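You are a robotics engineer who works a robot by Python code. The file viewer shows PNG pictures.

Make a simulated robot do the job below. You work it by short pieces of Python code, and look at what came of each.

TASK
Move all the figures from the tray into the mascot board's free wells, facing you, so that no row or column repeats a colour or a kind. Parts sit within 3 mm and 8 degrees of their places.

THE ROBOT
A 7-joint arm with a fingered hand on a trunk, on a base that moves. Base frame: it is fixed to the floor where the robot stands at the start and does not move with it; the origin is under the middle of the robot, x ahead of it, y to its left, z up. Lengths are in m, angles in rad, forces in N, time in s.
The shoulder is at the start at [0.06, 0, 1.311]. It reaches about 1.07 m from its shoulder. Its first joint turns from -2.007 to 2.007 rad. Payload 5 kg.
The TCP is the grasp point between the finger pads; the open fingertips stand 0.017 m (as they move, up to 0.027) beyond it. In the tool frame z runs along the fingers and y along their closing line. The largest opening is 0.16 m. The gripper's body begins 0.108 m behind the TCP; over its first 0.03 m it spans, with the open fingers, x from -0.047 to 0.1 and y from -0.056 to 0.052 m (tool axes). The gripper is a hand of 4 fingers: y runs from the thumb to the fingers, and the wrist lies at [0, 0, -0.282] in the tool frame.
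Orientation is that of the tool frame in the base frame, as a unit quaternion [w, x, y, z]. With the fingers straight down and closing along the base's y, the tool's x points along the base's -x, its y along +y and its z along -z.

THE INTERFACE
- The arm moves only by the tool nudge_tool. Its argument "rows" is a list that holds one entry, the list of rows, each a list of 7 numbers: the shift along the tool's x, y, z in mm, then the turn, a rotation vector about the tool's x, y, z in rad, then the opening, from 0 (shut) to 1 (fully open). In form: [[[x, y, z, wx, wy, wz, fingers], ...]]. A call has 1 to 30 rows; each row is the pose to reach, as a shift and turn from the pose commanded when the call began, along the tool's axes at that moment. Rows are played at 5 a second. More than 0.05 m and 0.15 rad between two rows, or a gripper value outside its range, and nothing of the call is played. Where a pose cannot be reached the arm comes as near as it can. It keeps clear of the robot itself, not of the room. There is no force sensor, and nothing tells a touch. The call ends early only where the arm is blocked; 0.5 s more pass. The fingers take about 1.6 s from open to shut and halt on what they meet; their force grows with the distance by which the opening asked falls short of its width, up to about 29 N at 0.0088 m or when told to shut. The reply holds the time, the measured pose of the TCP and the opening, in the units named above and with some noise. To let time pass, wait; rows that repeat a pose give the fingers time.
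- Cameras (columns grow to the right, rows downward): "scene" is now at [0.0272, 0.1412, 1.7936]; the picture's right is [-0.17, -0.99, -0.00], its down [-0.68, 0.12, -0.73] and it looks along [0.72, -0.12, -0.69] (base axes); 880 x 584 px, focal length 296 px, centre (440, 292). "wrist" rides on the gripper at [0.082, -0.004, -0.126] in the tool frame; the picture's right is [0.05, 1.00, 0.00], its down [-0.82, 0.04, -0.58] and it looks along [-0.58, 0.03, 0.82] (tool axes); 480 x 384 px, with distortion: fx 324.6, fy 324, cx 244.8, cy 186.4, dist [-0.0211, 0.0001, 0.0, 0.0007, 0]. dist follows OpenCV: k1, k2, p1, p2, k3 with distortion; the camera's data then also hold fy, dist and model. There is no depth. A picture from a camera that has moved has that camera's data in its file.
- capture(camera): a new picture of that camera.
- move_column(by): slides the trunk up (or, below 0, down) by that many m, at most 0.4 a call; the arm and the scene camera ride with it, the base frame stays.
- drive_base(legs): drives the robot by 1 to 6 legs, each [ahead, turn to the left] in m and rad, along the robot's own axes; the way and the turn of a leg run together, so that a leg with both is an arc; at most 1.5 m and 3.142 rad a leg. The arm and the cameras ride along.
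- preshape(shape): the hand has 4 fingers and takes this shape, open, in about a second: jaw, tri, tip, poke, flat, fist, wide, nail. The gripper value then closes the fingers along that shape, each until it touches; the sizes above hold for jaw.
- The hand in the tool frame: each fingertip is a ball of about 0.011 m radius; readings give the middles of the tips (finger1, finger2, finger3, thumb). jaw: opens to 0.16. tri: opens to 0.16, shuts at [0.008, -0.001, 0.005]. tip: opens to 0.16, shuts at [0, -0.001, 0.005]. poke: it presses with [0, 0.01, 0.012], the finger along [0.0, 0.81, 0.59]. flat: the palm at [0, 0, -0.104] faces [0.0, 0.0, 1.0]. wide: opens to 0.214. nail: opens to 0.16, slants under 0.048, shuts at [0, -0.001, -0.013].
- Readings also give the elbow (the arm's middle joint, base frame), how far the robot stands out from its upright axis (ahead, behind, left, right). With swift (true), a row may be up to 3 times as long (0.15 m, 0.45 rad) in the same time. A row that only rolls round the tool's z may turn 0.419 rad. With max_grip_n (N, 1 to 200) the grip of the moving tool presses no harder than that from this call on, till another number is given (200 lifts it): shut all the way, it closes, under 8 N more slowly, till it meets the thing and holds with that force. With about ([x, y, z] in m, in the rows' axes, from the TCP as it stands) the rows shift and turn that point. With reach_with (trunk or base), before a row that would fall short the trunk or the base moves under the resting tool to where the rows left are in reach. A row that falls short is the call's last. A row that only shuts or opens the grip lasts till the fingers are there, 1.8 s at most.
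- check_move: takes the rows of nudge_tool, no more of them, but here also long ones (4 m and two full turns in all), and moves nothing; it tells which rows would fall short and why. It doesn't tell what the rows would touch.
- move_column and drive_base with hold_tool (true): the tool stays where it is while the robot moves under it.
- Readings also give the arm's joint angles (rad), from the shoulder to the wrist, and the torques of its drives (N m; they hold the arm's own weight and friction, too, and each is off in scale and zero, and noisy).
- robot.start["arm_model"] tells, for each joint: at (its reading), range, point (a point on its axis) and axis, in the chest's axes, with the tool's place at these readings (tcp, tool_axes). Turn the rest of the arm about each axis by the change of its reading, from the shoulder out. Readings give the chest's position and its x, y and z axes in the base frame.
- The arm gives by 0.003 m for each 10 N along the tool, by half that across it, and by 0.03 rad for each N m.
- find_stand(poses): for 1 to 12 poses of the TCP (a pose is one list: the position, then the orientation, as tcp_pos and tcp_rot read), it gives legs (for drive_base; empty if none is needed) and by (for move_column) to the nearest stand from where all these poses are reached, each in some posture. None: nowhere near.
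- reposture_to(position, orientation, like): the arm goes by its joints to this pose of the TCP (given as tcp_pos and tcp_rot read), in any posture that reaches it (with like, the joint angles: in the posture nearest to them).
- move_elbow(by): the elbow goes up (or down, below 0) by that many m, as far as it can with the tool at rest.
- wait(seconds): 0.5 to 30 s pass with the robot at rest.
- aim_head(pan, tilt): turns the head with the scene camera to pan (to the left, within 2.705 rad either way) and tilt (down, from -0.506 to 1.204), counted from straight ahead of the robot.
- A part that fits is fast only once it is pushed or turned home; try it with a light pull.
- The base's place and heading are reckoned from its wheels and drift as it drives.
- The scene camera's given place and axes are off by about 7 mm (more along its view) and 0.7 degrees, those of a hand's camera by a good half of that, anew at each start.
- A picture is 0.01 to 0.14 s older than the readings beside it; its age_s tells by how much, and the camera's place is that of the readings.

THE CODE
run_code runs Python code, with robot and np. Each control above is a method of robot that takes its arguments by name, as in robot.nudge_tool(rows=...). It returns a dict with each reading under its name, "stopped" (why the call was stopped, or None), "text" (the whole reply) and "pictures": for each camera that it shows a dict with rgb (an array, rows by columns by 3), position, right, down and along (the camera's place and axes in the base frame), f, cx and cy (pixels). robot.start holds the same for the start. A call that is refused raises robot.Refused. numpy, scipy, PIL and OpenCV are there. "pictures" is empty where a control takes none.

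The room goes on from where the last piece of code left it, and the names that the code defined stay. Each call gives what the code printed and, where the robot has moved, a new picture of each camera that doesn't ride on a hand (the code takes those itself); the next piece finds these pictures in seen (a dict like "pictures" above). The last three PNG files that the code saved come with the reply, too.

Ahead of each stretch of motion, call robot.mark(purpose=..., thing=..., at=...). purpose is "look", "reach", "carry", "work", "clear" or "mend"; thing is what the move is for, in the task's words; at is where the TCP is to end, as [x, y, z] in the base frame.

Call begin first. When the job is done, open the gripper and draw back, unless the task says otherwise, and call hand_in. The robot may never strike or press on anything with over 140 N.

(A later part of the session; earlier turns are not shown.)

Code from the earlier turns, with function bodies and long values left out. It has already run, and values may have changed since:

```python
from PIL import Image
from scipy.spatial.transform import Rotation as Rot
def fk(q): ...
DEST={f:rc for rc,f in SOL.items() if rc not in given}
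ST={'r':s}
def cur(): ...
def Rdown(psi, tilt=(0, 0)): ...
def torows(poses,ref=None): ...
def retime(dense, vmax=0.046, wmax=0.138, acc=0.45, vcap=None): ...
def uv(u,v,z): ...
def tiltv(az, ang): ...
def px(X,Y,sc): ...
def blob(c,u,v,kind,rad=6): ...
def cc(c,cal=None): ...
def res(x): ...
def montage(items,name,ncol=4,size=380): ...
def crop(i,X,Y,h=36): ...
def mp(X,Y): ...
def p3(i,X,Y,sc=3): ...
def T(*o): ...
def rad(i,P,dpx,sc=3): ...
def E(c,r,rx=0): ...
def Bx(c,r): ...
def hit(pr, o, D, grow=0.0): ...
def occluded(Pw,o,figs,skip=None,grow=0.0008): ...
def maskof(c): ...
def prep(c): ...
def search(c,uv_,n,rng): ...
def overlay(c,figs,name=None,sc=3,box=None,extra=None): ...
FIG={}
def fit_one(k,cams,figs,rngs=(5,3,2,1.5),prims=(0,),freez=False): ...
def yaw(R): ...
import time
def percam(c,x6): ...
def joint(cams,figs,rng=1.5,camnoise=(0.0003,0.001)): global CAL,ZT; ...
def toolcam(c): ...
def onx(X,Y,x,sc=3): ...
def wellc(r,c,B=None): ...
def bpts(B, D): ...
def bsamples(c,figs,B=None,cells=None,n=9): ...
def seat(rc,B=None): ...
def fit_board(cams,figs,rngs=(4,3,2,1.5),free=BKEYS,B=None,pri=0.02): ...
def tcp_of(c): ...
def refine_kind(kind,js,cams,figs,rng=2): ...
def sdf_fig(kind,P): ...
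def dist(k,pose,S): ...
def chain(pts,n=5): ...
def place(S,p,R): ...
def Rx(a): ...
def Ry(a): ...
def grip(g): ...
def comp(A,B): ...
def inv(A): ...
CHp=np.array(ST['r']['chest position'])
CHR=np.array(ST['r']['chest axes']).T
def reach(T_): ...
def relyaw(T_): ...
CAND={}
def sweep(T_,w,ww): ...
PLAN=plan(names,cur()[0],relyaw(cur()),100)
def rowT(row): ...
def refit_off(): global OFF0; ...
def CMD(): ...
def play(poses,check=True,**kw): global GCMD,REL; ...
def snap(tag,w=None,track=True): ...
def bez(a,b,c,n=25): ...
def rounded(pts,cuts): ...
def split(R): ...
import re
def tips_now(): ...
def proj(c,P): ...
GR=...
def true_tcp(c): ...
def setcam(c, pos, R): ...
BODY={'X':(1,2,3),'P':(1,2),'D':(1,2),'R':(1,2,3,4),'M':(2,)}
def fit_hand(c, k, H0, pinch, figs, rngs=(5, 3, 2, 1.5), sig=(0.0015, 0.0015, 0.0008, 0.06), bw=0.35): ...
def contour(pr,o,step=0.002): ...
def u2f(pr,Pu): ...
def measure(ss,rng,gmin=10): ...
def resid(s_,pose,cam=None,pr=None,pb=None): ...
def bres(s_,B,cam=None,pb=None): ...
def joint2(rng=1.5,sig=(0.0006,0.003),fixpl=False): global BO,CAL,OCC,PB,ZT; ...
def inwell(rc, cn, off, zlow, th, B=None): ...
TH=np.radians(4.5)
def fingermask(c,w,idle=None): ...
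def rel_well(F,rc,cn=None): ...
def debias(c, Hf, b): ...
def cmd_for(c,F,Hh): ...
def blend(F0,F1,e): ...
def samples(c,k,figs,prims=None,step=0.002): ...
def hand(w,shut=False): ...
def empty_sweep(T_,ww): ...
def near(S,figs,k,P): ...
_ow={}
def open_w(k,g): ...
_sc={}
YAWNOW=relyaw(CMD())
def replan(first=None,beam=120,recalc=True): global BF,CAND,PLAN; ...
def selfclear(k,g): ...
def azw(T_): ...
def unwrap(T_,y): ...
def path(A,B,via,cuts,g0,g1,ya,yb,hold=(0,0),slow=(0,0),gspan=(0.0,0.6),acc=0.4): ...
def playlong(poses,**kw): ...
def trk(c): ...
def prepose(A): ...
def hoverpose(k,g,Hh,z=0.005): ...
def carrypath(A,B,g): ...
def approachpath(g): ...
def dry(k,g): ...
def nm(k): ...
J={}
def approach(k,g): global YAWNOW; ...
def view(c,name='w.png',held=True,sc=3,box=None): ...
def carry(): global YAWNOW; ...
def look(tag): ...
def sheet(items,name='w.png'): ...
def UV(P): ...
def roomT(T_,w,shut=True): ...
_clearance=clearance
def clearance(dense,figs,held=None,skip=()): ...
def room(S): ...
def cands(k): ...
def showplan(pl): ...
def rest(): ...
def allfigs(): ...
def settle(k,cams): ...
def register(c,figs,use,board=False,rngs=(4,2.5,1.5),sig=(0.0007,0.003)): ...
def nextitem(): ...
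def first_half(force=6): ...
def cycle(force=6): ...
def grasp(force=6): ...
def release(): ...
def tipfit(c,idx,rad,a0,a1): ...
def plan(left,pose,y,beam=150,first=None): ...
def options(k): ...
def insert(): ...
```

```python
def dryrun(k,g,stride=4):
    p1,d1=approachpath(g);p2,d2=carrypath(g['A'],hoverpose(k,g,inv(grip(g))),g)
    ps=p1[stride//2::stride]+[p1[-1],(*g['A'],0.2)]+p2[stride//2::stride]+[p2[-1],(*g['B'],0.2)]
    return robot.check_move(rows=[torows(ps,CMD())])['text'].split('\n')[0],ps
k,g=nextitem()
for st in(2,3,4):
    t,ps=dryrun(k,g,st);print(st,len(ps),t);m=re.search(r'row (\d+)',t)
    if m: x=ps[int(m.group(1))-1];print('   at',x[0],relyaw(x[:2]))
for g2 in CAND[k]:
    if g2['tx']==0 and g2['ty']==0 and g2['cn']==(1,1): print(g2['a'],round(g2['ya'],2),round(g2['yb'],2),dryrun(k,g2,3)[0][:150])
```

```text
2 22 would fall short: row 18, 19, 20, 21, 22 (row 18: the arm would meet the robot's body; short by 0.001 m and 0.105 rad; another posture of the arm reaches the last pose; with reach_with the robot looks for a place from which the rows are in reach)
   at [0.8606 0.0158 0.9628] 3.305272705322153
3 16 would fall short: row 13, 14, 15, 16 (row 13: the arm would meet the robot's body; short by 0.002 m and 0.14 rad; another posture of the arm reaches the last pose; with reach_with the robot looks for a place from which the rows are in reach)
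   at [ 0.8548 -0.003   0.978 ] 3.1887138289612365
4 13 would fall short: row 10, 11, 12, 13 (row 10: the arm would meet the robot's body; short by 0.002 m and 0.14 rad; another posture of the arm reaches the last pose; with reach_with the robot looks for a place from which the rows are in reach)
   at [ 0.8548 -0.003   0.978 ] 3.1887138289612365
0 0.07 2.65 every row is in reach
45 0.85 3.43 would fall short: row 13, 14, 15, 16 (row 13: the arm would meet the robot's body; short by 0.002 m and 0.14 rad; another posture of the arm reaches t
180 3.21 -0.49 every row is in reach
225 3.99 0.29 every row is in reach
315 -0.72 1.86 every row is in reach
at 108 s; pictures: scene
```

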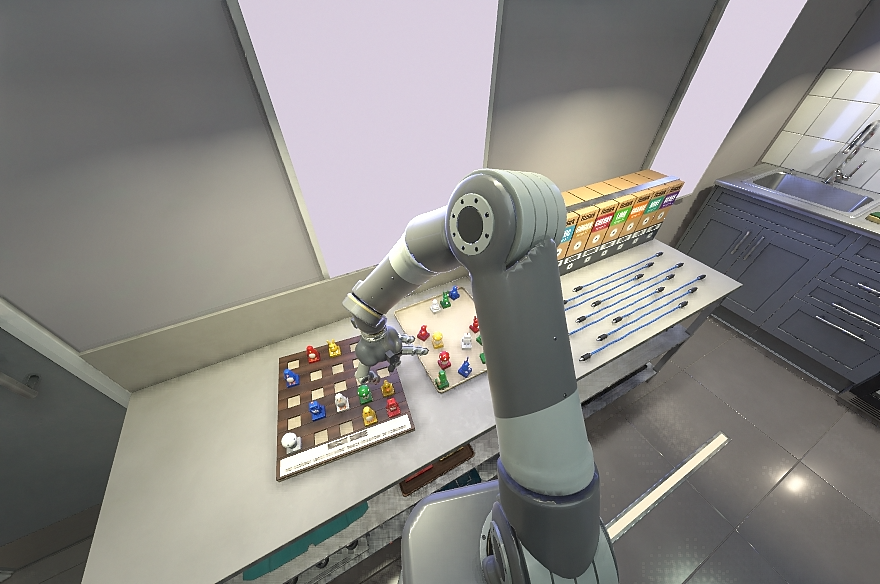

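```python
def gkey(k,g): return (k,g['a'],g['tx'],g['ty'])
BAD=set();GOOD=set()
def vet(beam=400,first=None):
    global PLAN
    GOOD.clear()
    for it in range(25):
        for k in FIG: CAND[k]=[g for g in CAND[k] if gkey(k,g) not in BAD]
        PLAN=plan(list(FIG),CMD()[0],YAWNOW,beam,first);bad=0
        for k,g,_ in PLAN[4]:
            if gkey(k,g) in GOOD: continue
            t,ps=dryrun(k,g,4)
            if t.startswith('every'): GOOD.add(gkey(k,g))
            else: BAD.add(gkey(k,g));bad+=1;print(gkey(k,g),'%.2f %.2f'%(g['ya'],g['yb']),len(ps),t[18:130])
        if not bad: break
    showplan(PLAN)
t0=time.time();vet();print(time.time()-t0)
```

```text
('YM', 45, 0, 0) 0.85 3.43 13 row 10, 11, 12, 13 (row 10: the arm would meet the robot's body; short by 0.002 m and 0.14 rad; another posture 
('WD', 22, 0, 15) 0.78 2.99 14 row 12, 13, 14 (row 12: the arm would meet the robot's body; short by 0.003 m and 0.314 rad; another posture of 
('RR', 40, 0, 0) 1.30 3.14 13 row 11, 12, 13 (row 11: the arm would meet the robot's body; short by 0.003 m and 0.14 rad; another posture of t
('YM', 45, 0, 8) 0.90 3.42 13 row 10, 11, 12, 13 (row 10: the arm would meet the robot's body; short by 0.002 m and 0.105 rad; another posture
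('WD', 22, 0, 8) 0.75 2.99 13 row 12, 13 (row 12: the arm would meet the robot's body; short by 0.002 m and 0.367 rad; another posture of the 
('RR', 40, 4, 0) 1.30 3.17 13 row 11, 12, 13 (row 11: the arm would meet the robot's body; short by 0.002 m and 0.07 rad; another posture of t
('YM', 45, -5, 0) 0.88 3.40 13 row 10, 11, 12, 13 (row 10: the arm would meet the robot's body; short by 0.003 m and 0.209 rad; another posture
('RR', 40, 0, -8) 1.25 3.14 13 row 11, 12, 13 (row 11: the arm would meet the robot's body; short by 0.004 m and 0.157 rad; another posture of 
('YM', 45, 0, -8) 0.81 3.45 13 row 10, 11, 12, 13 (row 10: the arm would meet the robot's body; short by 0.003 m and 0.14 rad; another posture 
('RR', 40, 0, 8) 1.36 3.14 13 row 11, 12, 13 (row 11: the arm would meet the robot's body; short by 0.002 m and 0.07 rad; another posture of t
('YM', 45, 4, 0) 0.83 3.46 13 row 10, 11, 12, 13 (row 10: the arm would meet the robot's body; short by 0.001 m and 0.087 rad; another posture
('RR', 40, -5, 0) 1.31 3.10 13 row 11, 12, 13 (row 11: the arm would meet the robot's body; short by 0.005 m and 0.209 rad; another posture of 
('YM', 45, 0, -15) 0.77 3.46 13 row 10, 11, 12, 13 (row 10: the arm would meet the robot's body; short by 0.003 m and 0.14 rad; another posture 
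('WD', 22, 4, 22) 0.83 3.05 14 row 12, 13, 14 (row 12: joint 6, 7 at its end (1 is at the shoulder); short by 0.002 m and 0.122 rad; another po
('YM', 45, 4, 8) 0.89 3.45 13 row 11, 12, 13 (row 11: the arm would meet the robot's body; short by 0.074 m and 0.262 rad; another posture of 
('RR', 40, 0, -15) 1.20 3.14 13 row 11, 12, 13 (row 11: the arm would meet the robot's body; short by 0.003 m and 0.105 rad; another posture of 
('RR', 40, 4, -8) 1.23 3.17 13 row 12, 13 (row 12: the arm would meet the robot's body; short by 0.039 m and 0.017 rad; another posture of the 
('RR', 40, 4, 8) 1.37 3.18 13 row 12, 13 (row 12: the arm would meet the robot's body; short by 0.039 m and 0.017 rad; another posture of the 
('RR', 40, 0, 15) 1.42 3.14 13 row 12, 13 (row 12: the arm would meet the robot's body; short by 0.036 m and 0.017 rad; another posture of the 
('RR', 40, 4, 15) 1.43 3.19 13 row 12, 13 (row 12: the arm would meet the robot's body; short by 0.014 m and 0.0 rad; another posture of the ar
('YM', 45, 4, -8) 0.77 3.47 13 row 10, 11, 12, 13 (row 10: the arm would meet the robot's body; short by 0.002 m and 0.105 rad; another posture
('WD', 22, 4, 15) 0.78 3.04 14 row 12, 13, 14 (row 12: the arm would meet the robot's body; short by 0.002 m and 0.227 rad; another posture of 
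('RR', 40, 4, -15) 1.17 3.16 13 row 12, 13 (row 12: the arm would meet the robot's body; short by 0.041 m and 0.035 rad; another posture of the 
45.76
BD (4, 2) a 30 tx 7 ty 25 cn (1, 1) ww 30 yaw -0.51 3.21 reach 0.756 0.614 clear 11.3 room 22
YM (1, 1) a 225 tx 7 ty 0 cn (1, -1) ww 44 yaw 4.03 0.24 reach 0.636 0.695 clear 8.8 room 22
GR (4, 1) a -40 tx 0 ty 8 cn (1, 1) ww 30 yaw -0.45 1.83 reach 0.764 0.542 clear 11.3 room 22
RD (1, 3) a 180 tx 12 ty 22 cn (1, -1) ww 29 yaw 2.48 -0.38 reach 0.694 0.571 clear 7.7 room 20
WD (2, 1) a 0 tx 0 ty 8 cn (1, 1) ww 29 yaw 0.35 2.62 reach 0.741 0.676 clear 12.0 room 18
RM (2, 2) a 0 tx 7 ty 0 cn (1, 1) ww 44 yaw 1.88 2.74 reach 0.491 0.599 clear 9.5 room 22
GP (2, 4) a 0 tx 0 ty 0 cn (1, 1) ww 31 yaw 1.73 2.91 reach 0.458 0.566 clear 12.0 room 35
BR (2, 3) a -40 tx 4 ty 0 cn (1, 1) ww 30 yaw 3.29 2.11 reach 0.486 0.568 clear 9.7 room 25
GX (1, 2) a -90 tx 0 ty 0 cn (1, 1) ww 25 yaw 3.45 1.16 reach 0.531 0.674 clear 10.3 room 37
YX (2, 0) a 180 tx 0 ty 0 cn (1, -1) ww 30 yaw -0.65 -0.63 reach 0.619 0.681 clear 12.0 room 39
RR (3, 0) a -40 tx 0 ty 0 cn (1, 1) ww 30 yaw -0.09 1.75 reach 0.666 0.628 clear 12.0 room 27
WX (0, 3) a -90 tx 0 ty 0 cn (1, 1) ww 25 yaw 4.66 1.29 reach 0.585 0.715 clear 12.0 room 18
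GD (0, 0) a 180 tx 10 ty 15 cn (1, -1) ww 29 yaw 2.46 -0.59 reach 0.630 0.758 clear 9.4 room 21
35.10995316505432
at 108 s; pictures: scene
```

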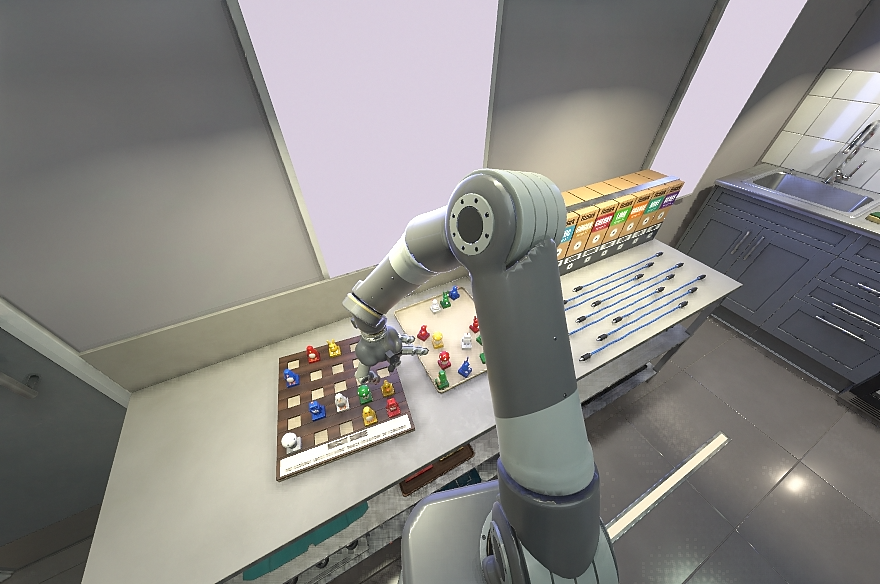

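```python
_path=path
def path(*a,**kw):
    poses,dense=_path(*a,**kw)
    if len(poses)>30:
        # too long for one call: two eased parts
        P=np.array([d[0] for d in dense]);ss=np.r_[0,np.cumsum(np.linalg.norm(np.diff(P,axis=0),axis=1))];slow=kw.get('slow',(0,0));vc=np.full(len(P),0.046)
        if slow[0]: vc=np.minimum(vc,slow[0]+ss*0.7)
        if slow[1]: vc=np.minimum(vc,slow[1]+(ss[-1]-ss)*0.55)
        for m in range(len(dense)-40,50,-5):
            p1=retime(dense[:m+1],wmax=0.144,acc=0.4,vcap=vc[:m+1])
            if len(p1)<=30: break
        poses=Parts(p1+retime(dense[m:],wmax=0.144,acc=0.4,vcap=vc[m:]));poses.cut=len(p1)
    return poses,dense
class Parts(list): pass
def playlong(poses,**kw):
    if len(poses)<=30: return play(poses,**kw)
    n=poses.cut;r=play(poses[:n],**kw);print('  elbow',r['elbow']);return play(poses[n:],**kw)
ok=first_half();view(J['held' if 'held' in J else 'pre'],held='held' in J,sc=5,box=(130,50,380,260))
```

```text
BD dry: every row is in reach | rows 13 39 | clear (0.0286, 'GR', 273) (0.0126, 'room', -1)
t 111.5 rows 13 width 0.0311 q [-0.014, 1.143, 0.054, 0.916, -0.782, 0.977, 2.171] []
 pic 42 err mm [-1.   0.8 -0. ] mrad [2.5 3.7 1.6]
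 reg ([0.4, -1.1, 0.6, 0.2, 0.9, -0.4], 0.1, 240)
 seen {'WD': (0.7, -0.6, 0.05, 35), 'GR': (0.1, 0.5, 0.15, 48), 'BD': (0.1, 0.1, 0.1, 86), 'WX': (1.3, -0.0, 0.1, 43)}
approach True
 descent clear (0.005, 'BD', 99)
t 114.3 rows 8 width 0.0157 q [0.007, 1.311, 0.047, 0.735, -0.764, 0.979, 2.126] []
 tips [[0.0298, 0.1178, -0.008], [0.0007, 0.0166, 0.0057], [-0.0305, 0.1197, -0.0106], [0.0005, -0.0211, 0.0038]]
 pic 43 err mm [-0.9  0.3  1.1] mrad [2.3 4.  1.9]
 reg ([-0.0, -0.6, -0.3, -1.0, -0.3, 1.9], 0.1, 96)
 pinch point in tool [-0.1 -1.3  5.4]
 hand fit: shift [ 0.33 -0.2   0.  ] turn deg [-1.2 -0.1  0. ] med 0.05 n 80
grasp True
at 114 s; pictures: scene, w0.png, w.png
```

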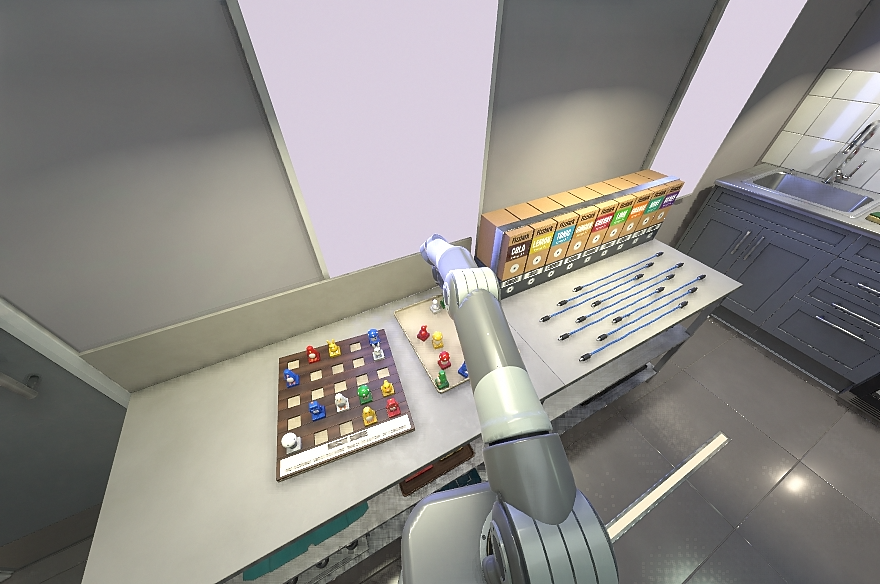

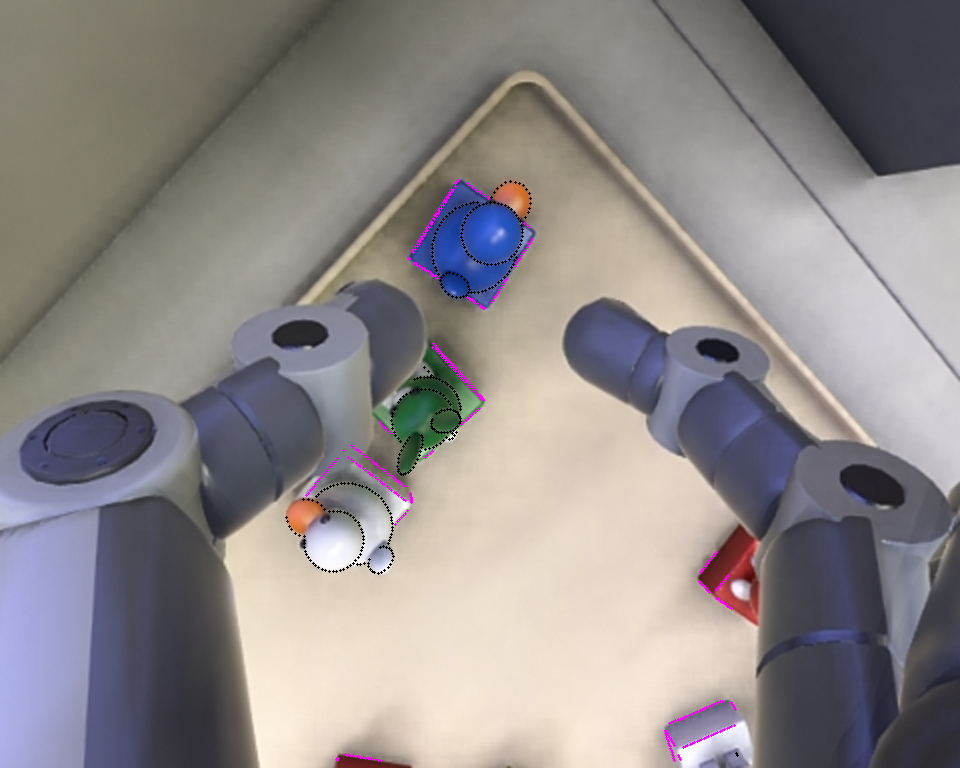

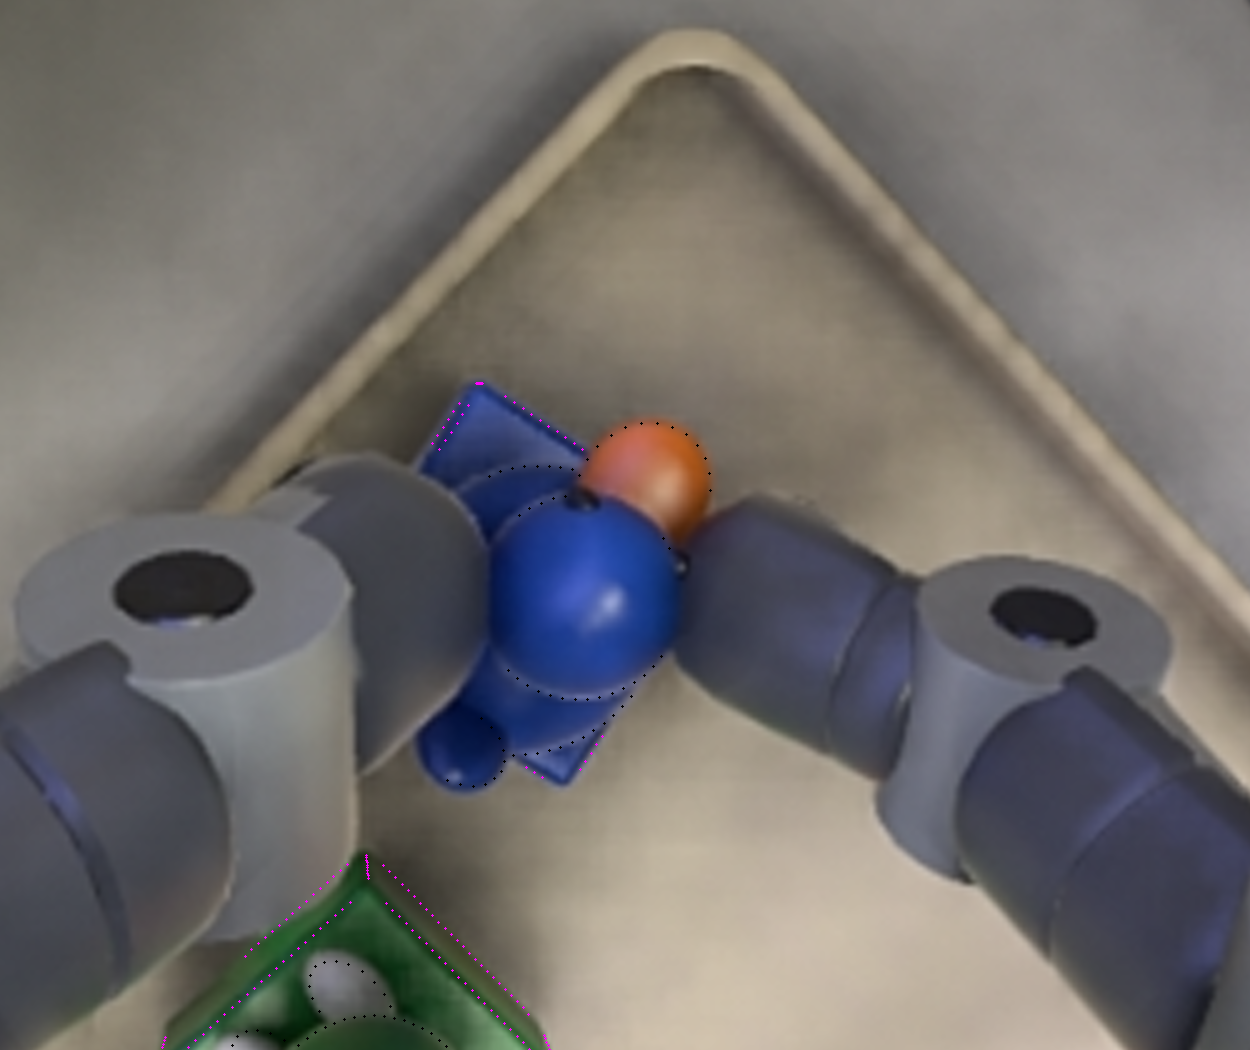

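```python
BODY['D']=(1,2,3,4)
def path(A,B,via,cuts,g0,g1,ya,yb,hold=(0,0),slow=(0,0),gspan=(0.0,0.6),acc=0.4,Q=np.eye(3),warp=1.0):
    P,ss=rounded([A[0]]+via+[B[0]],cuts);L=ss[-1]
    e=np.clip((ss-hold[0])/max(L-hold[0]-hold[1],1e-6),0,1)**warp;e=0.8*e+0.2*(e*e*(3-2*e))
    (pa,ta),(pb,tb)=split(A[1]@Q),split(B[1]@Q)
    d=(unwrap(B,yb)+azw(B))-(unwrap(A,ya)+azw(A));pb+=2*np.pi*np.round((pa+d-pb)/(2*np.pi))
    eg=np.clip((ss/L-gspan[0])/(gspan[1]-gspan[0]),0,1)
    dense=[(P[i],Rdown(pa+(pb-pa)*e[i],ta+(tb-ta)*e[i])@Q.T,g0+(g1-g0)*eg[i]) for i in range(len(P))]
    vc=np.full(len(P),0.046)
    if slow[0]: vc=np.minimum(vc,slow[0]+ss*0.7)
    if slow[1]: vc=np.minimum(vc,slow[1]+(L-ss)*0.55)
    poses=retime(dense,wmax=0.146,acc=acc,vcap=vc)
    if len(poses)>30:
        for m in range(len(dense)-25,50,-4):
            p1=retime(dense[:m+1],wmax=0.146,acc=acc,vcap=vc[:m+1])
            if len(p1)<=30: break
        poses=Parts(p1+retime(dense[m:],wmax=0.146,acc=acc,vcap=vc[m:]));poses.cut=len(p1)
    return poses,dense
def carrypath(A,B,g):
    zt=max(A[0][2]+0.108,B[0][2]+0.085);Q=grip(g)[1].T@Rdown(np.radians(g['a']))
    return path(A,B,[np.r_[A[0][:2],zt],np.r_[B[0][:2],zt]],[(0.045,0.07),(0.07,0.04)],0,0,g['ya'],g['yb'],hold=g.get('hold',(0.045,0.035)),slow=(0.008,0.006),Q=Q,warp=g.get('warp',1.0))
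k,g=J['k'],J['g'];oth={j:v for j,v in allfigs().items() if j!=k}
for hold,warp in(((0.045,0.035),1.0),((0.10,0.035),1.0),((0.14,0.035),1.0)):
    g['hold'],g['warp']=hold,warp
    poses,dense=carrypath(CMD(),hoverpose(k,g,J['H']),g)
    print(hold,len(poses),_clearance(dense,oth,(k,J['H'],J['w'])),'room',[round(roomT(d[:2],0.016)*1000) for d in dense[::15]],'reach',[round(reach(d[:2]),2) for d in dense[::20]])
    print('  ',robot.check_move(rows=[torows(poses[1::2]+[poses[-1]],CMD())])['text'].split('\n')[0])
```

```text
(0.045, 0.035) 38 (0.0196, 'GR', 0) room [23, 24, 15, 29, 57, 89, 102, 98, 98, 104, 118, 122, 122, 122, 121, 122, 122, 121, 109, 75] reach [np.float64(0.76), np.float64(0.75), np.float64(0.71), np.float64(0.66), np.float64(0.62), np.float64(0.59), np.float64(0.57), np.float64(0.57), np.float64(0.57), np.float64(0.57), np.float64(0.58), np.float64(0.58), np.float64(0.58), np.float64(0.57), np.float64(0.58)]
   would fall short: row 13 (row 13: joint 6, 7 at its end (1 is at the shoulder); short by 0.002 m and 0.122 rad; another posture of the arm reaches the last pose; with reach_with the robot looks for a place from which the rows are in reach)
(0.1, 0.035) 39 (0.0196, 'GR', 0) room [23, 24, 26, 41, 64, 88, 115, 124, 118, 116, 123, 122, 122, 122, 122, 122, 122, 121, 109, 75] reach [np.float64(0.76), np.float64(0.75), np.float64(0.73), np.float64(0.67), np.float64(0.62), np.float64(0.58), np.float64(0.55), np.float64(0.55), np.float64(0.55), np.float64(0.56), np.float64(0.56), np.float64(0.57), np.float64(0.57), np.float64(0.57), np.float64(0.58)]
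   would fall short: row 13, 14 (row 13: joint 6, 7 at its end (1 is at the shoulder); short by 0.003 m and 0.314 rad; another posture of the arm reaches the last pose; with reach_with the robot looks for a place from which the rows are in reach)
(0.14, 0.035) 40 (0.0196, 'GR', 0) room [23, 24, 26, 41, 62, 85, 110, 130, 131, 130, 130, 122, 122, 122, 122, 121, 122, 121, 109, 75] reach [np.float64(0.76), np.float64(0.75), np.float64(0.74), np.float64(0.69), np.float64(0.63), np.float64(0.58), np.float64(0.54), np.float64(0.53), np.float64(0.53), np.float64(0.54), np.float64(0.55), np.float64(0.56), np.float64(0.57), np.float64(0.57), np.float64(0.58)]
   would fall short: row 14, 15 (row 14: joint 6, 7 at its end (1 is at the shoulder); short by 0.003 m and 0.157 rad; another posture of the arm reaches the last pose; with reach_with the robot looks for a place from which the rows are in reach)
at 114 s; pictures: scene
```

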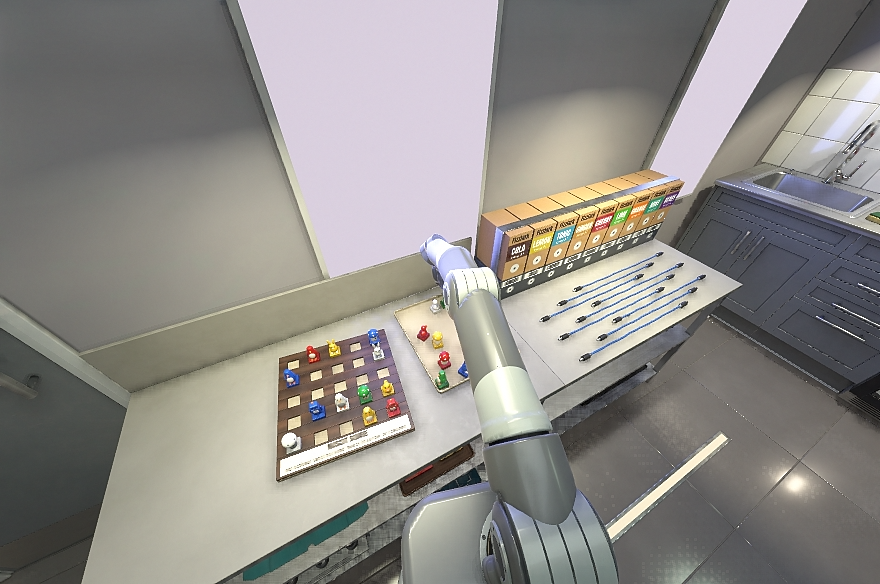

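```python
def fkw(q):
    p,R,pts,axs=fk(q);return CHp+CHR@p,CHR@R,pts@CHR.T+CHp,axs@CHR.T
def iksim(q,poses,W=np.ones(7),pull=0.0,qrest=None):
    q=np.array(q,float);out=[]
    for p,R,_ in poses:
        for it in range(4):
            p1,R1,pts,axs=fkw(q);e=np.r_[p-p1,Rot.from_matrix(R@R1.T).as_rotvec()];Jm=np.vstack([np.cross(axs,p1-pts).T,axs.T])*W
            Ji=Jm.T@np.linalg.inv(Jm@Jm.T+1e-5*np.eye(6));q=q+W*(Ji@e)
            if pull and it==0: q=q+pull*W*((np.eye(7)-Ji@Jm)@((qrest-q)/W))
        out.append(q.copy())
    return np.array(out)
g['hold']=(0.10,0.035);poses,dense=carrypath(CMD(),hoverpose(k,g,J['H']),g)
Qs=iksim(ST['r']['joint angles'],dense)
for i in range(0,300,15): print(i,Qs[i],round(relyaw(dense[i][:2]),2),fkw(Qs[i])[2][3])
for n in(20,24,26,28,30):
    print(n,robot.check_move(rows=[torows(poses[:n],CMD())])['text'][:170].replace('\n',' '),poses[n-1][0],round(relyaw(poses[n-1][:2]),2))
```

```text
0 [ 0.0043  1.3088  0.0462  0.7379 -0.7639  0.9756  2.1336] -0.51 [ 0.526  -0.301   1.2732]
15 [ 0.0062  1.2411  0.0496  0.7689 -0.764   1.0161  2.1015] -0.51 [ 0.5212 -0.2993  1.2991]
30 [ 0.0054  1.1748  0.0518  0.7971 -0.765   1.059   2.0708] -0.51 [ 0.5154 -0.296   1.324 ]
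45 [ 0.0119  1.0278  0.0818  1.0228 -0.7622  0.9407  2.0723] -0.43 [ 0.4965 -0.2878  1.3773]
60 [ 0.0642  0.893   0.1595  1.2812 -0.7586  0.7356  1.9929] -0.2 [ 0.4671 -0.2887  1.4233]
75 [ 0.1498  0.8055  0.2636  1.4729 -0.7549  0.5729  1.8508] 0.05 [ 0.4382 -0.2977  1.4516]
90 [ 0.2786  0.7582  0.4116  1.6142 -0.7488  0.466   1.6377] 0.32 [ 0.4088 -0.3166  1.4671]
105 [ 0.4426  0.7589  0.6017  1.7124 -0.7499  0.4284  1.363 ] 0.61 [ 0.3794 -0.3453  1.4695]
120 [ 0.6025  0.8085  0.7986  1.7725 -0.7687  0.4644  1.052 ] 0.91 [ 0.3527 -0.3791  1.4584]
135 [ 0.7167  0.8888  0.9615  1.8002 -0.802   0.5614  0.7296] 1.2 [ 0.3334 -0.41    1.4375]
150 [ 0.7717  0.9727  1.0765  1.8032 -0.8396  0.6961  0.4125] 1.49 [ 0.3255 -0.4319  1.4135]
165 [ 0.7749  1.0412  1.1499  1.7898 -0.8777  0.8459  0.1123] 1.77 [ 0.3297 -0.443   1.3927]
180 [ 0.7391  1.0885  1.1933  1.7685 -0.9175  0.9947 -0.1649] 2.02 [ 0.3441 -0.4442  1.3777]
195 [ 0.6756  1.116   1.2166  1.746  -0.9609  1.1328 -0.4169] 2.25 [ 0.3655 -0.4367  1.3688]
210 [ 0.5927  1.1279  1.227   1.727  -1.0084  1.255  -0.6435] 2.46 [ 0.391  -0.4218  1.3649]
225 [ 0.4968  1.1287  1.2294  1.7138 -1.059   1.359  -0.8452] 2.64 [ 0.4178 -0.4004  1.3647]
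240 [ 0.3921  1.1222  1.227   1.7066 -1.1112  1.4452 -1.0227] 2.81 [ 0.4438 -0.3734  1.3669]
255 [ 0.281   1.113   1.2206  1.7039 -1.164   1.5139 -1.1768] 2.95 [ 0.4677 -0.342   1.37  ]
270 [ 0.1639  1.1176  1.1992  1.7028 -1.2235  1.5535 -1.3059] 3.07 [ 0.4909 -0.3079  1.3676]
285 [ 0.0656  1.1534  1.1411  1.6878 -1.302   1.5606 -1.4467] 3.22 [ 0.5115 -0.2805  1.3529]
20 every row is in reach fingertips at the last pose, as now bent (base frame): [[0.868, -0.24, 1.023], [0.772, -0.24, 0.981], [0.864, -0.295, 1.0], [0.735, -0.233, 0.976]] [ 0.7544 -0.239   0.9832] 1.86
24 every row is in reach fingertips at the last pose, as now bent (base frame): [[0.817, -0.104, 1.025], [0.738, -0.158, 0.981], [0.844, -0.153, 1.004], [0.704, -0.173, 0.97 [ 0.7233 -0.1667  0.9832] 2.33
26 would fall short: row 26 (row 26: joint 6, 7 at its end (1 is at the shoulder); short by 0.002 m and 0.314 rad; another posture of the arm reaches the last pose; with rea [ 0.7073 -0.1296  0.9832] 2.53
28 would fall short: row 26, 27, 28 (row 26: joint 6, 7 at its end (1 is at the shoulder); short by 0.002 m and 0.314 rad; another posture of the arm reaches the last pose;  [ 0.6909 -0.0917  0.9832] 2.71
30 would fall short: row 26, 27, 28 (row 26: joint 6, 7 at its end (1 is at the shoulder); short by 0.002 m and 0.314 rad; another posture of the arm reaches the last pose;  [ 0.6828 -0.0729  0.9832] 2.8
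at 114 s; pictures: scene
```

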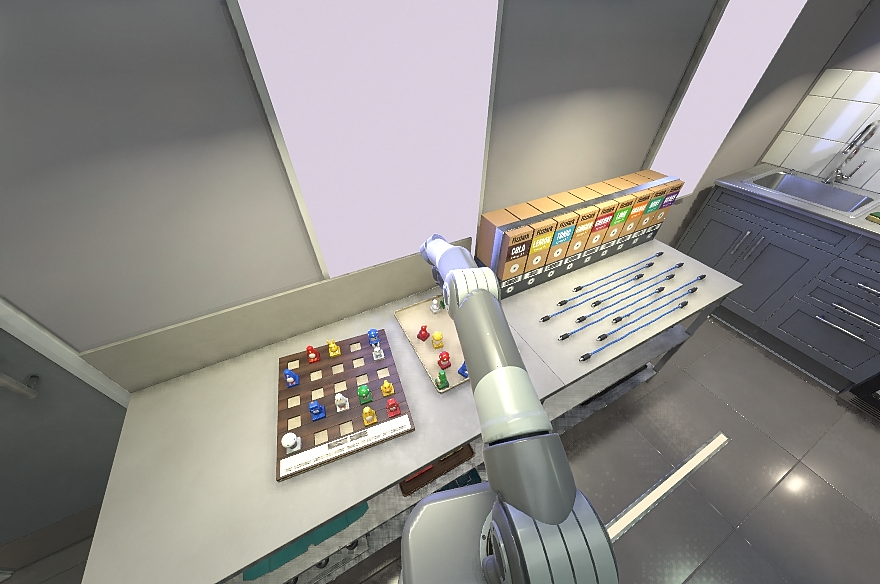

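```python
def torows(poses,ref=None):
    p0,R0=ref if ref is not None else cur();out=[];last=np.zeros(3)
    for p,R,g_ in poses:
        w=Rot.from_matrix(R0.T@R).as_rotvec();n=np.linalg.norm(w)
        if n>1e-6:
            alt=w*(1-2*np.pi/n)
            if np.linalg.norm(alt-last)<np.linalg.norm(w-last): w=alt
        last=w;out.append([*(1000*R0.T@(p-p0)).tolist(),*w.tolist(),float(g_)])
    return out
rows=np.array(torows(poses[:30],CMD()));print(np.linalg.norm(rows[:,3:6],axis=1),np.linalg.norm(np.diff(rows[:,3:6],axis=0),axis=1))
print(robot.check_move(rows=[torows(poses[1::2]+[poses[-1]],CMD())])['text'].split('\n')[0])
```

```text
[0.     0.     0.     0.0603 0.2049 0.3496 0.4942 0.6388 0.7834 0.928  1.0727 1.2173 1.3619 1.5065 1.6511 1.7957 1.9402 2.0848 2.2294 2.3739 2.5185
 2.663  2.8075 2.952  3.0965 3.241  3.3854 3.5267 3.6238 3.6643] [0.     0.     0.0603 0.1446 0.1446 0.1446 0.1446 0.1446 0.1446 0.1446 0.1446 0.1446 0.1446 0.1446 0.1446 0.1446 0.1446 0.1447 0.1447 0.1447 0.1447
 0.1447 0.1448 0.1448 0.1449 0.145  0.1419 0.0976 0.0408]
every row is in reach
at 114 s; pictures: scene
```

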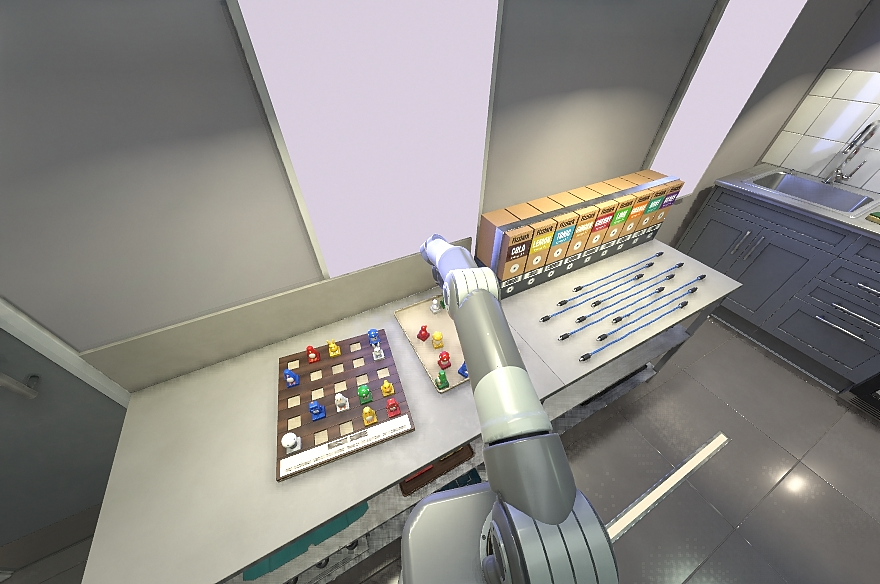

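```python
ok=carry();print(ok,ST['r']['elbow']);view(J['hover'],sc=5,box=(130,50,380,260))
```

```text
clear (0.0196, 'GR', 0)
t 120.8 rows 30 width 0.0156 q [0.398, 1.121, 1.223, 1.709, -1.105, 1.436, -1.012] []
  elbow [0.4413, -0.3742, 1.369]
t 123.1 rows 9 width 0.0156 q [0.047, 1.206, 1.101, 1.682, -1.328, 1.51, -1.428] []
 tips [[0.0305, 0.0955, 0.0048], [0.0007, 0.0166, 0.0057], [-0.0301, 0.0938, 0.0035], [0.0005, -0.0211, 0.0038]]
 pic 44 err mm [0.9 2.  0.7] mrad [ 1.8 -0.8 -1.4]
 reg ([-1.3, -0.7, 0.4, -2.7, 2.5, 0.1], 0.05, 267)
 hand fit: shift [ 0.57 -0.23  0.  ] turn deg [-1.2 -3.1  1.2] med 0.1 n 89
 in well frame: centre mm [-1.79 -2.94 16.19] rot deg [-6.46  6.62 -2.  ] corner heights over rim [ 5.5  9.3 13.1  9.3]
True [0.521, -0.2783, 1.3322]
at 123 s; pictures: scene, w.png
```

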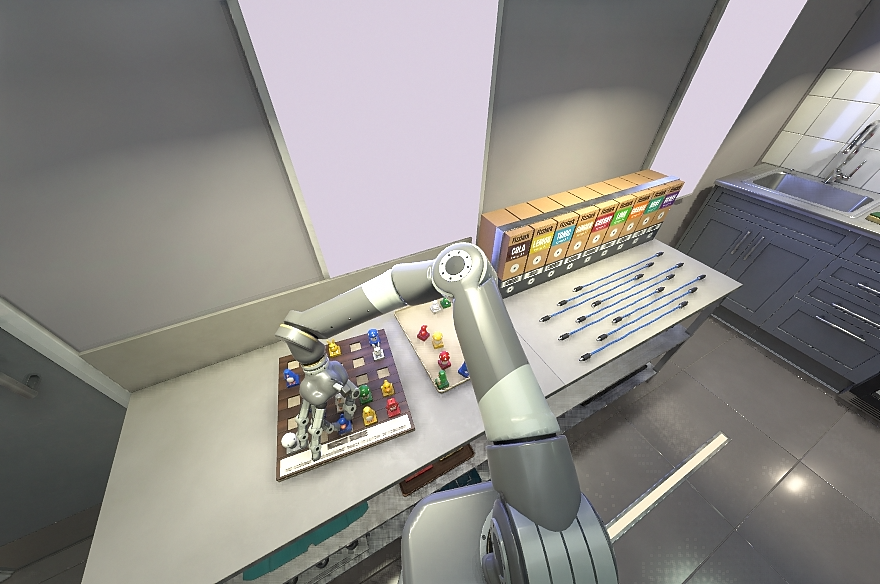

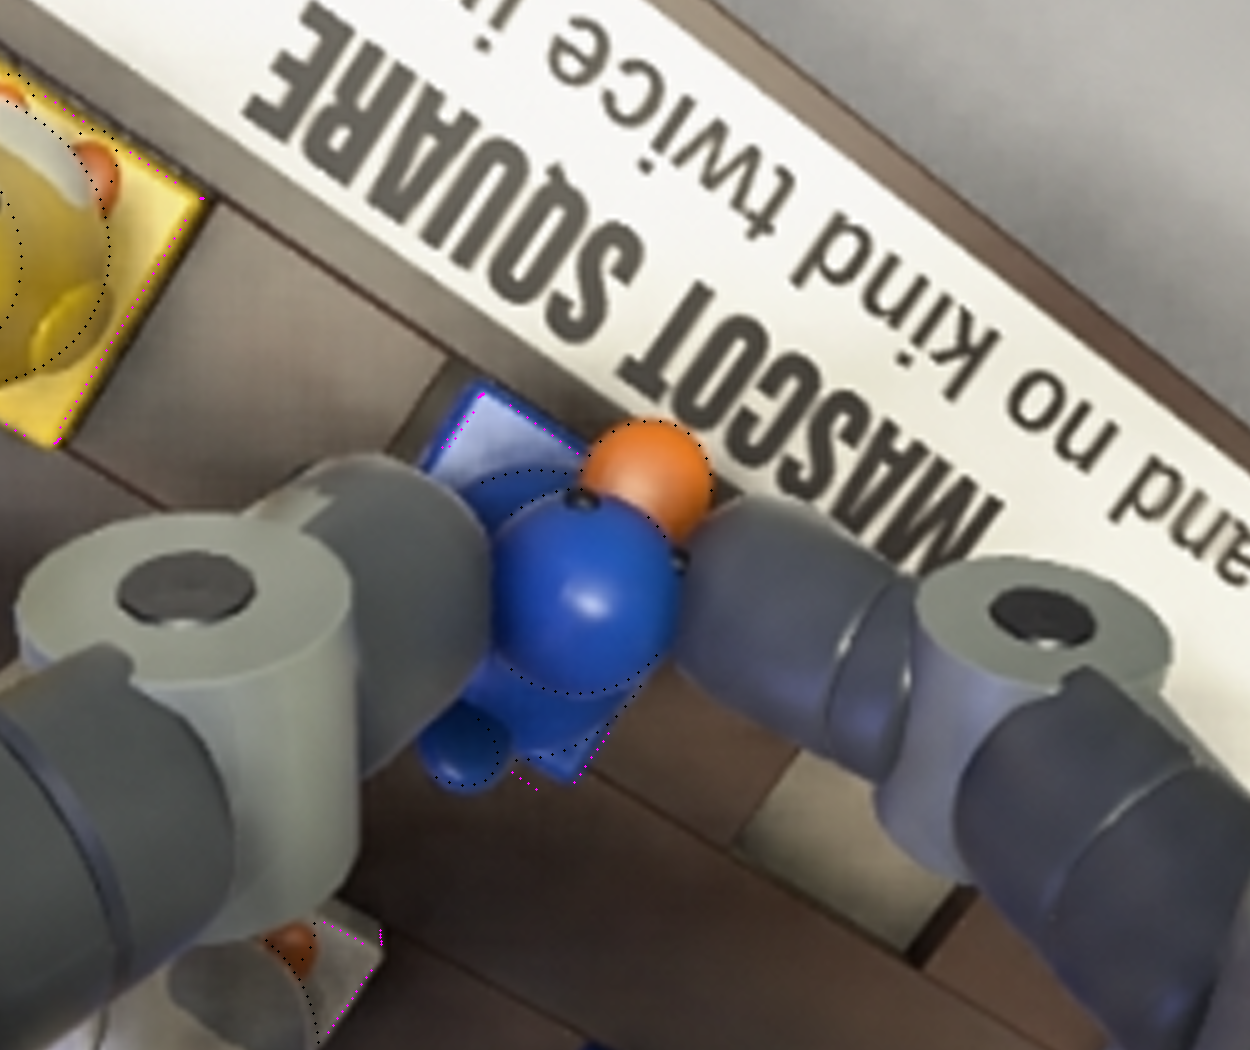

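```python
k=J['k'];c0=J['held'];H0=comp(inv(c0['tcp']),J['from']);H0=(H0[0]-[0,0,0.0004],H0[1])
Hh=fit_hand(c0,k,H0,J['pin'],allfigs(),rngs=(2.5,1.5),sig=(0.0012,0.0012,0.00004,0.03))
c=J['hover'];rel_well(comp(c['tcp'],Hh),DEST[k])
H1=fit_hand(c,k,Hh,J['pin'],allfigs(),rngs=(1.2,1.0),sig=(0.0005,0.0005,0.00004,0.015));rel_well(comp(c['tcp'],H1),DEST[k])
J['H']=Hh;a=view(c,None,sc=8,box=(200,110,290,220));J['H']=H1;b=view(c,None,sc=8,box=(200,110,290,220))
M=Image.new('RGB',(1440,880));M.paste(a,(0,0));M.paste(b,(720,0));M.save('w.png')
```

```text
hand fit: shift [ 0.27 -0.11 -0.  ] turn deg [-0.8  0.  -0. ] med 0.06 n 100
 in well frame: centre mm [-0.42 -2.   15.57] rot deg [-4.15  4.53  0.11] corner heights over rim [ 6.1  8.5 11.2  8.8]
 hand fit: shift [-0.09 -0.1   0.  ] turn deg [ 0.6 -0.5 -0. ] med 0.1 n 84
 in well frame: centre mm [-1.09 -1.83 15.62] rot deg [-3.96  5.24  0.31] corner heights over rim [ 6.   8.3 11.4  9.1]
at 123 s; pictures: w.png
```

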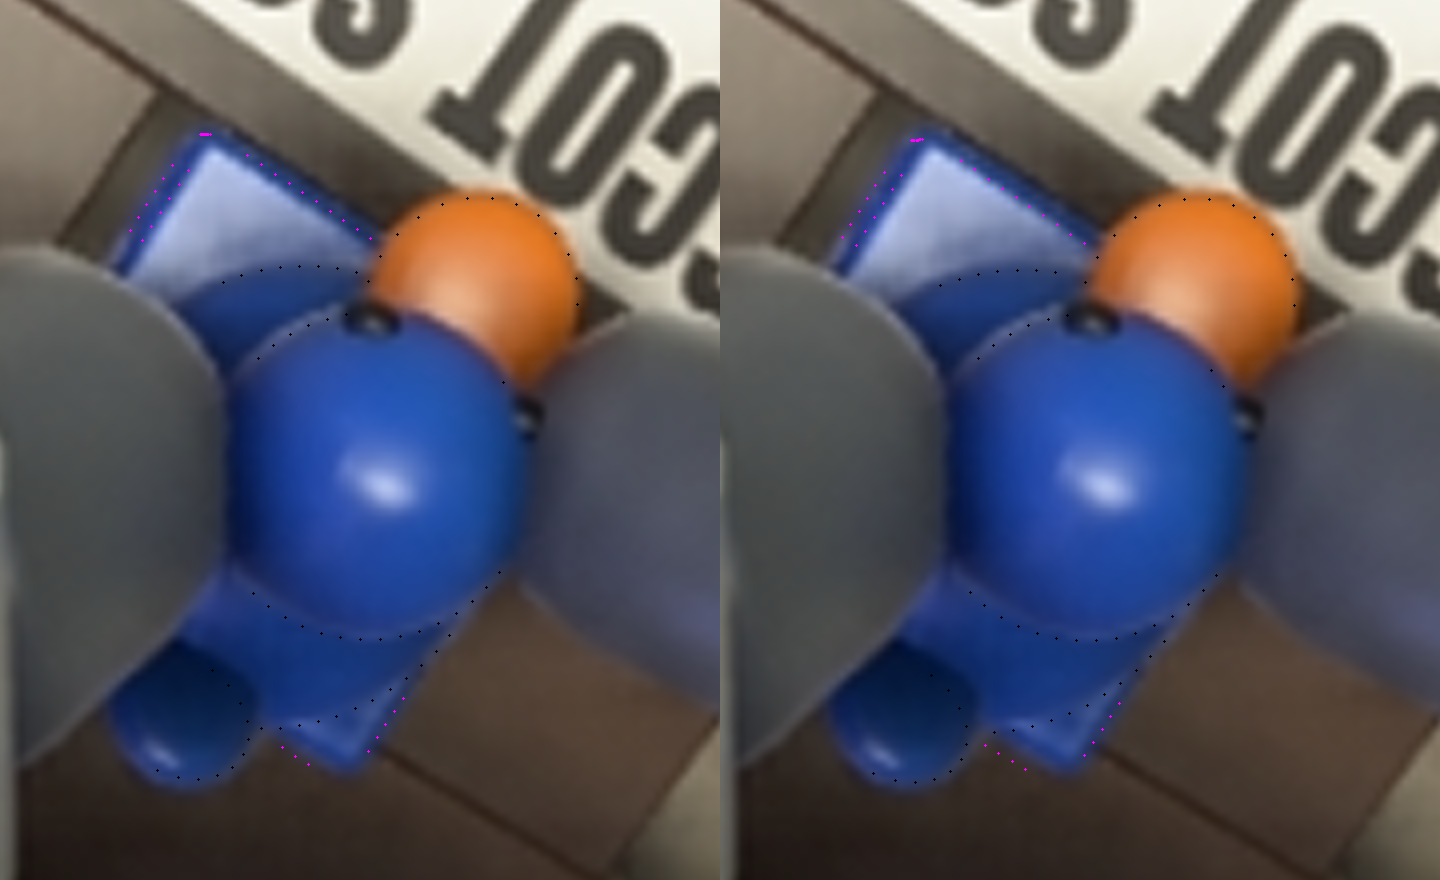

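```python
J['H']=Hh
ok=insert();print('insert',ok);rel_well(comp(J['down']['tcp'],J['H']),DEST[k])
if ok: print('seated',release())
sheet(['down','left'])
```

```text
clear (0.0117, 'WM', 8)
t 125.1 rows 9 width 0.0148 q [-0.044, 1.248, 1.03, 1.55, -1.311, 1.627, -1.52] []
 pic 45 err mm [0.2 0.5 1.7] mrad [ 0.4  4.6 -4.3]
 reg ([-0.5, -0.1, -0.1, 1.5, 1.3, 1.3], 0.04, 209)
 hand fit: shift [0.33 0.94 0.  ] turn deg [ 3.5 -1.3 -1.5] med 0.1 n 74
 in well frame: centre mm [-0.87  1.18  0.46] rot deg [1.29 2.36 2.61] corner heights over rim [-6.7 -7.5 -6.2 -5.4]
insert False
 in well frame: centre mm [ 0.5   0.96 -0.02] rot deg [-0.09 -0.28 -0.1 ] corner heights over rim [-6.9 -6.8 -7.  -7. ]
at 125 s; pictures: scene, w.png
```

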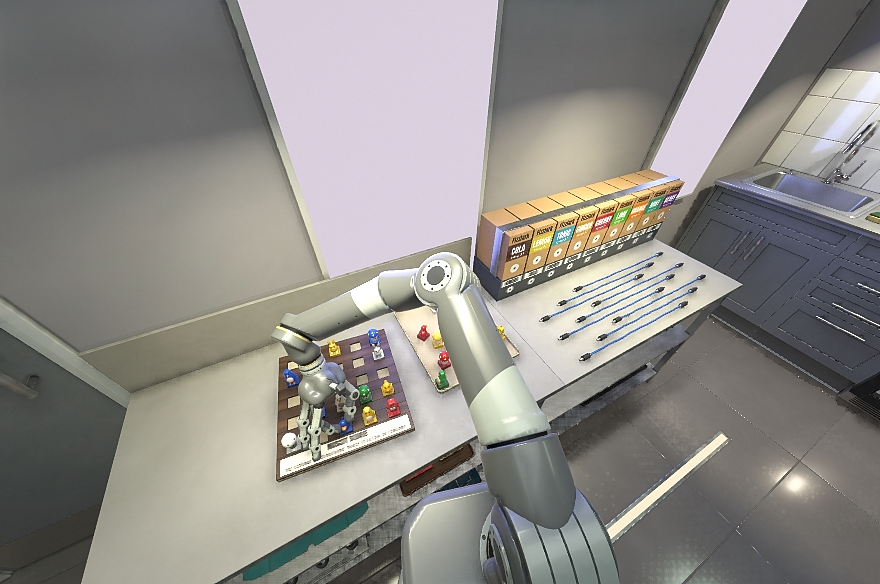

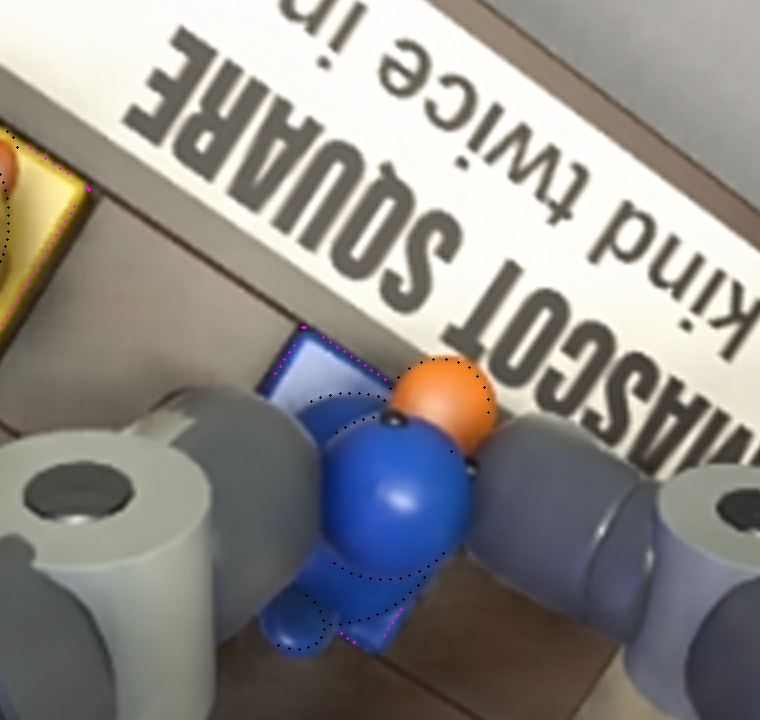

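```python
print('seated',release());view(J['left'],held=False,sc=4,box=(60,30,420,280))
BAD.clear();replan(beam=500);vet(500)
```

```text
t 127.5 rows 6 width 0.0291 q [-0.075, 1.162, 1.047, 1.435, -1.285, 1.785, -1.658] []
 pic 46 err mm [-0.3  1.4  0.1] mrad [ 0.7  3.1 -3.4]
 reg ([-0.8, -0.9, 0.2, -0.2, -0.2, 0.0], 0.04, 420)
 hand fit: shift [-0.56 -0.18  0.  ] turn deg [-0.5 -3.8  1.1] med 0.22 n 197
 in well frame: centre mm [-1.36 -0.58 -0.22] rot deg [-1.8   3.21 -1.66] corner heights over rim [-8.6 -7.5 -5.7 -6.7]
 posed [ 0.35 -0.17] -0.6 residual px: median 0.51, 90% 1.72
seated False
38.74
YM (1, 1) a 45 tx 0 ty 0 cn (1, 1) ww 45 yaw 0.85 3.43 reach 0.610 0.704 clear 12.0 room 26
RD (1, 3) a 180 tx 12 ty 22 cn (1, -1) ww 29 yaw 2.48 -0.38 reach 0.694 0.571 clear 7.7 room 20
GR (4, 1) a -40 tx 0 ty 8 cn (1, 1) ww 30 yaw -0.45 1.83 reach 0.764 0.542 clear 11.3 room 22
WD (2, 1) a 0 tx 0 ty 8 cn (1, 1) ww 29 yaw 0.35 2.62 reach 0.741 0.676 clear 12.0 room 18
RM (2, 2) a 0 tx 7 ty 0 cn (1, 1) ww 44 yaw 1.88 2.74 reach 0.491 0.599 clear 9.5 room 22
GP (2, 4) a 0 tx 0 ty 0 cn (1, 1) ww 31 yaw 1.73 2.91 reach 0.458 0.566 clear 12.0 room 35
BR (2, 3) a -40 tx 4 ty 0 cn (1, 1) ww 30 yaw 3.29 2.11 reach 0.486 0.568 clear 9.7 room 25
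RR (3, 0) a 40 tx 0 ty 0 cn (1, 1) ww 30 yaw 1.30 3.14 reach 0.667 0.628 clear 12.0 room 27
WX (0, 3) a -90 tx 0 ty 0 cn (1, 1) ww 25 yaw 4.66 1.29 reach 0.585 0.715 clear 12.0 room 18
YX (2, 0) a 0 tx 0 ty 0 cn (1, 1) ww 30 yaw 2.49 2.51 reach 0.620 0.682 clear 12.0 room 39
GX (1, 2) a -90 tx 0 ty 0 cn (1, 1) ww 25 yaw 3.45 1.16 reach 0.531 0.674 clear 10.3 room 37
GD (0, 0) a 180 tx 10 ty 15 cn (1, -1) ww 29 yaw 2.46 -0.59 reach 0.630 0.758 clear 9.4 room 21
38.74
YM (1, 1) a 45 tx 0 ty 0 cn (1, 1) ww 45 yaw 0.85 3.43 reach 0.610 0.704 clear 12.0 room 26
RD (1, 3) a 180 tx 12 ty 22 cn (1, -1) ww 29 yaw 2.48 -0.38 reach 0.694 0.571 clear 7.7 room 20
GR (4, 1) a -40 tx 0 ty 8 cn (1, 1) ww 30 yaw -0.45 1.83 reach 0.764 0.542 clear 11.3 room 22
WD (2, 1) a 0 tx 0 ty 8 cn (1, 1) ww 29 yaw 0.35 2.62 reach 0.741 0.676 clear 12.0 room 18
RM (2, 2) a 0 tx 7 ty 0 cn (1, 1) ww 44 yaw 1.88 2.74 reach 0.491 0.599 clear 9.5 room 22
GP (2, 4) a 0 tx 0 ty 0 cn (1, 1) ww 31 yaw 1.73 2.91 reach 0.458 0.566 clear 12.0 room 35
BR (2, 3) a -40 tx 4 ty 0 cn (1, 1) ww 30 yaw 3.29 2.11 reach 0.486 0.568 clear 9.7 room 25
RR (3, 0) a 40 tx 0 ty 0 cn (1, 1) ww 30 yaw 1.30 3.14 reach 0.667 0.628 clear 12.0 room 27
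WX (0, 3) a -90 tx 0 ty 0 cn (1, 1) ww 25 yaw 4.66 1.29 reach 0.585 0.715 clear 12.0 room 18
YX (2, 0) a 0 tx 0 ty 0 cn (1, 1) ww 30 yaw 2.49 2.51 reach 0.620 0.682 clear 12.0 room 39
GX (1, 2) a -90 tx 0 ty 0 cn (1, 1) ww 25 yaw 3.45 1.16 reach 0.531 0.674 clear 10.3 room 37
GD (0, 0) a 180 tx 10 ty 15 cn (1, -1) ww 29 yaw 2.46 -0.59 reach 0.630 0.758 clear 9.4 room 21
at 128 s; pictures: scene, w.png
```

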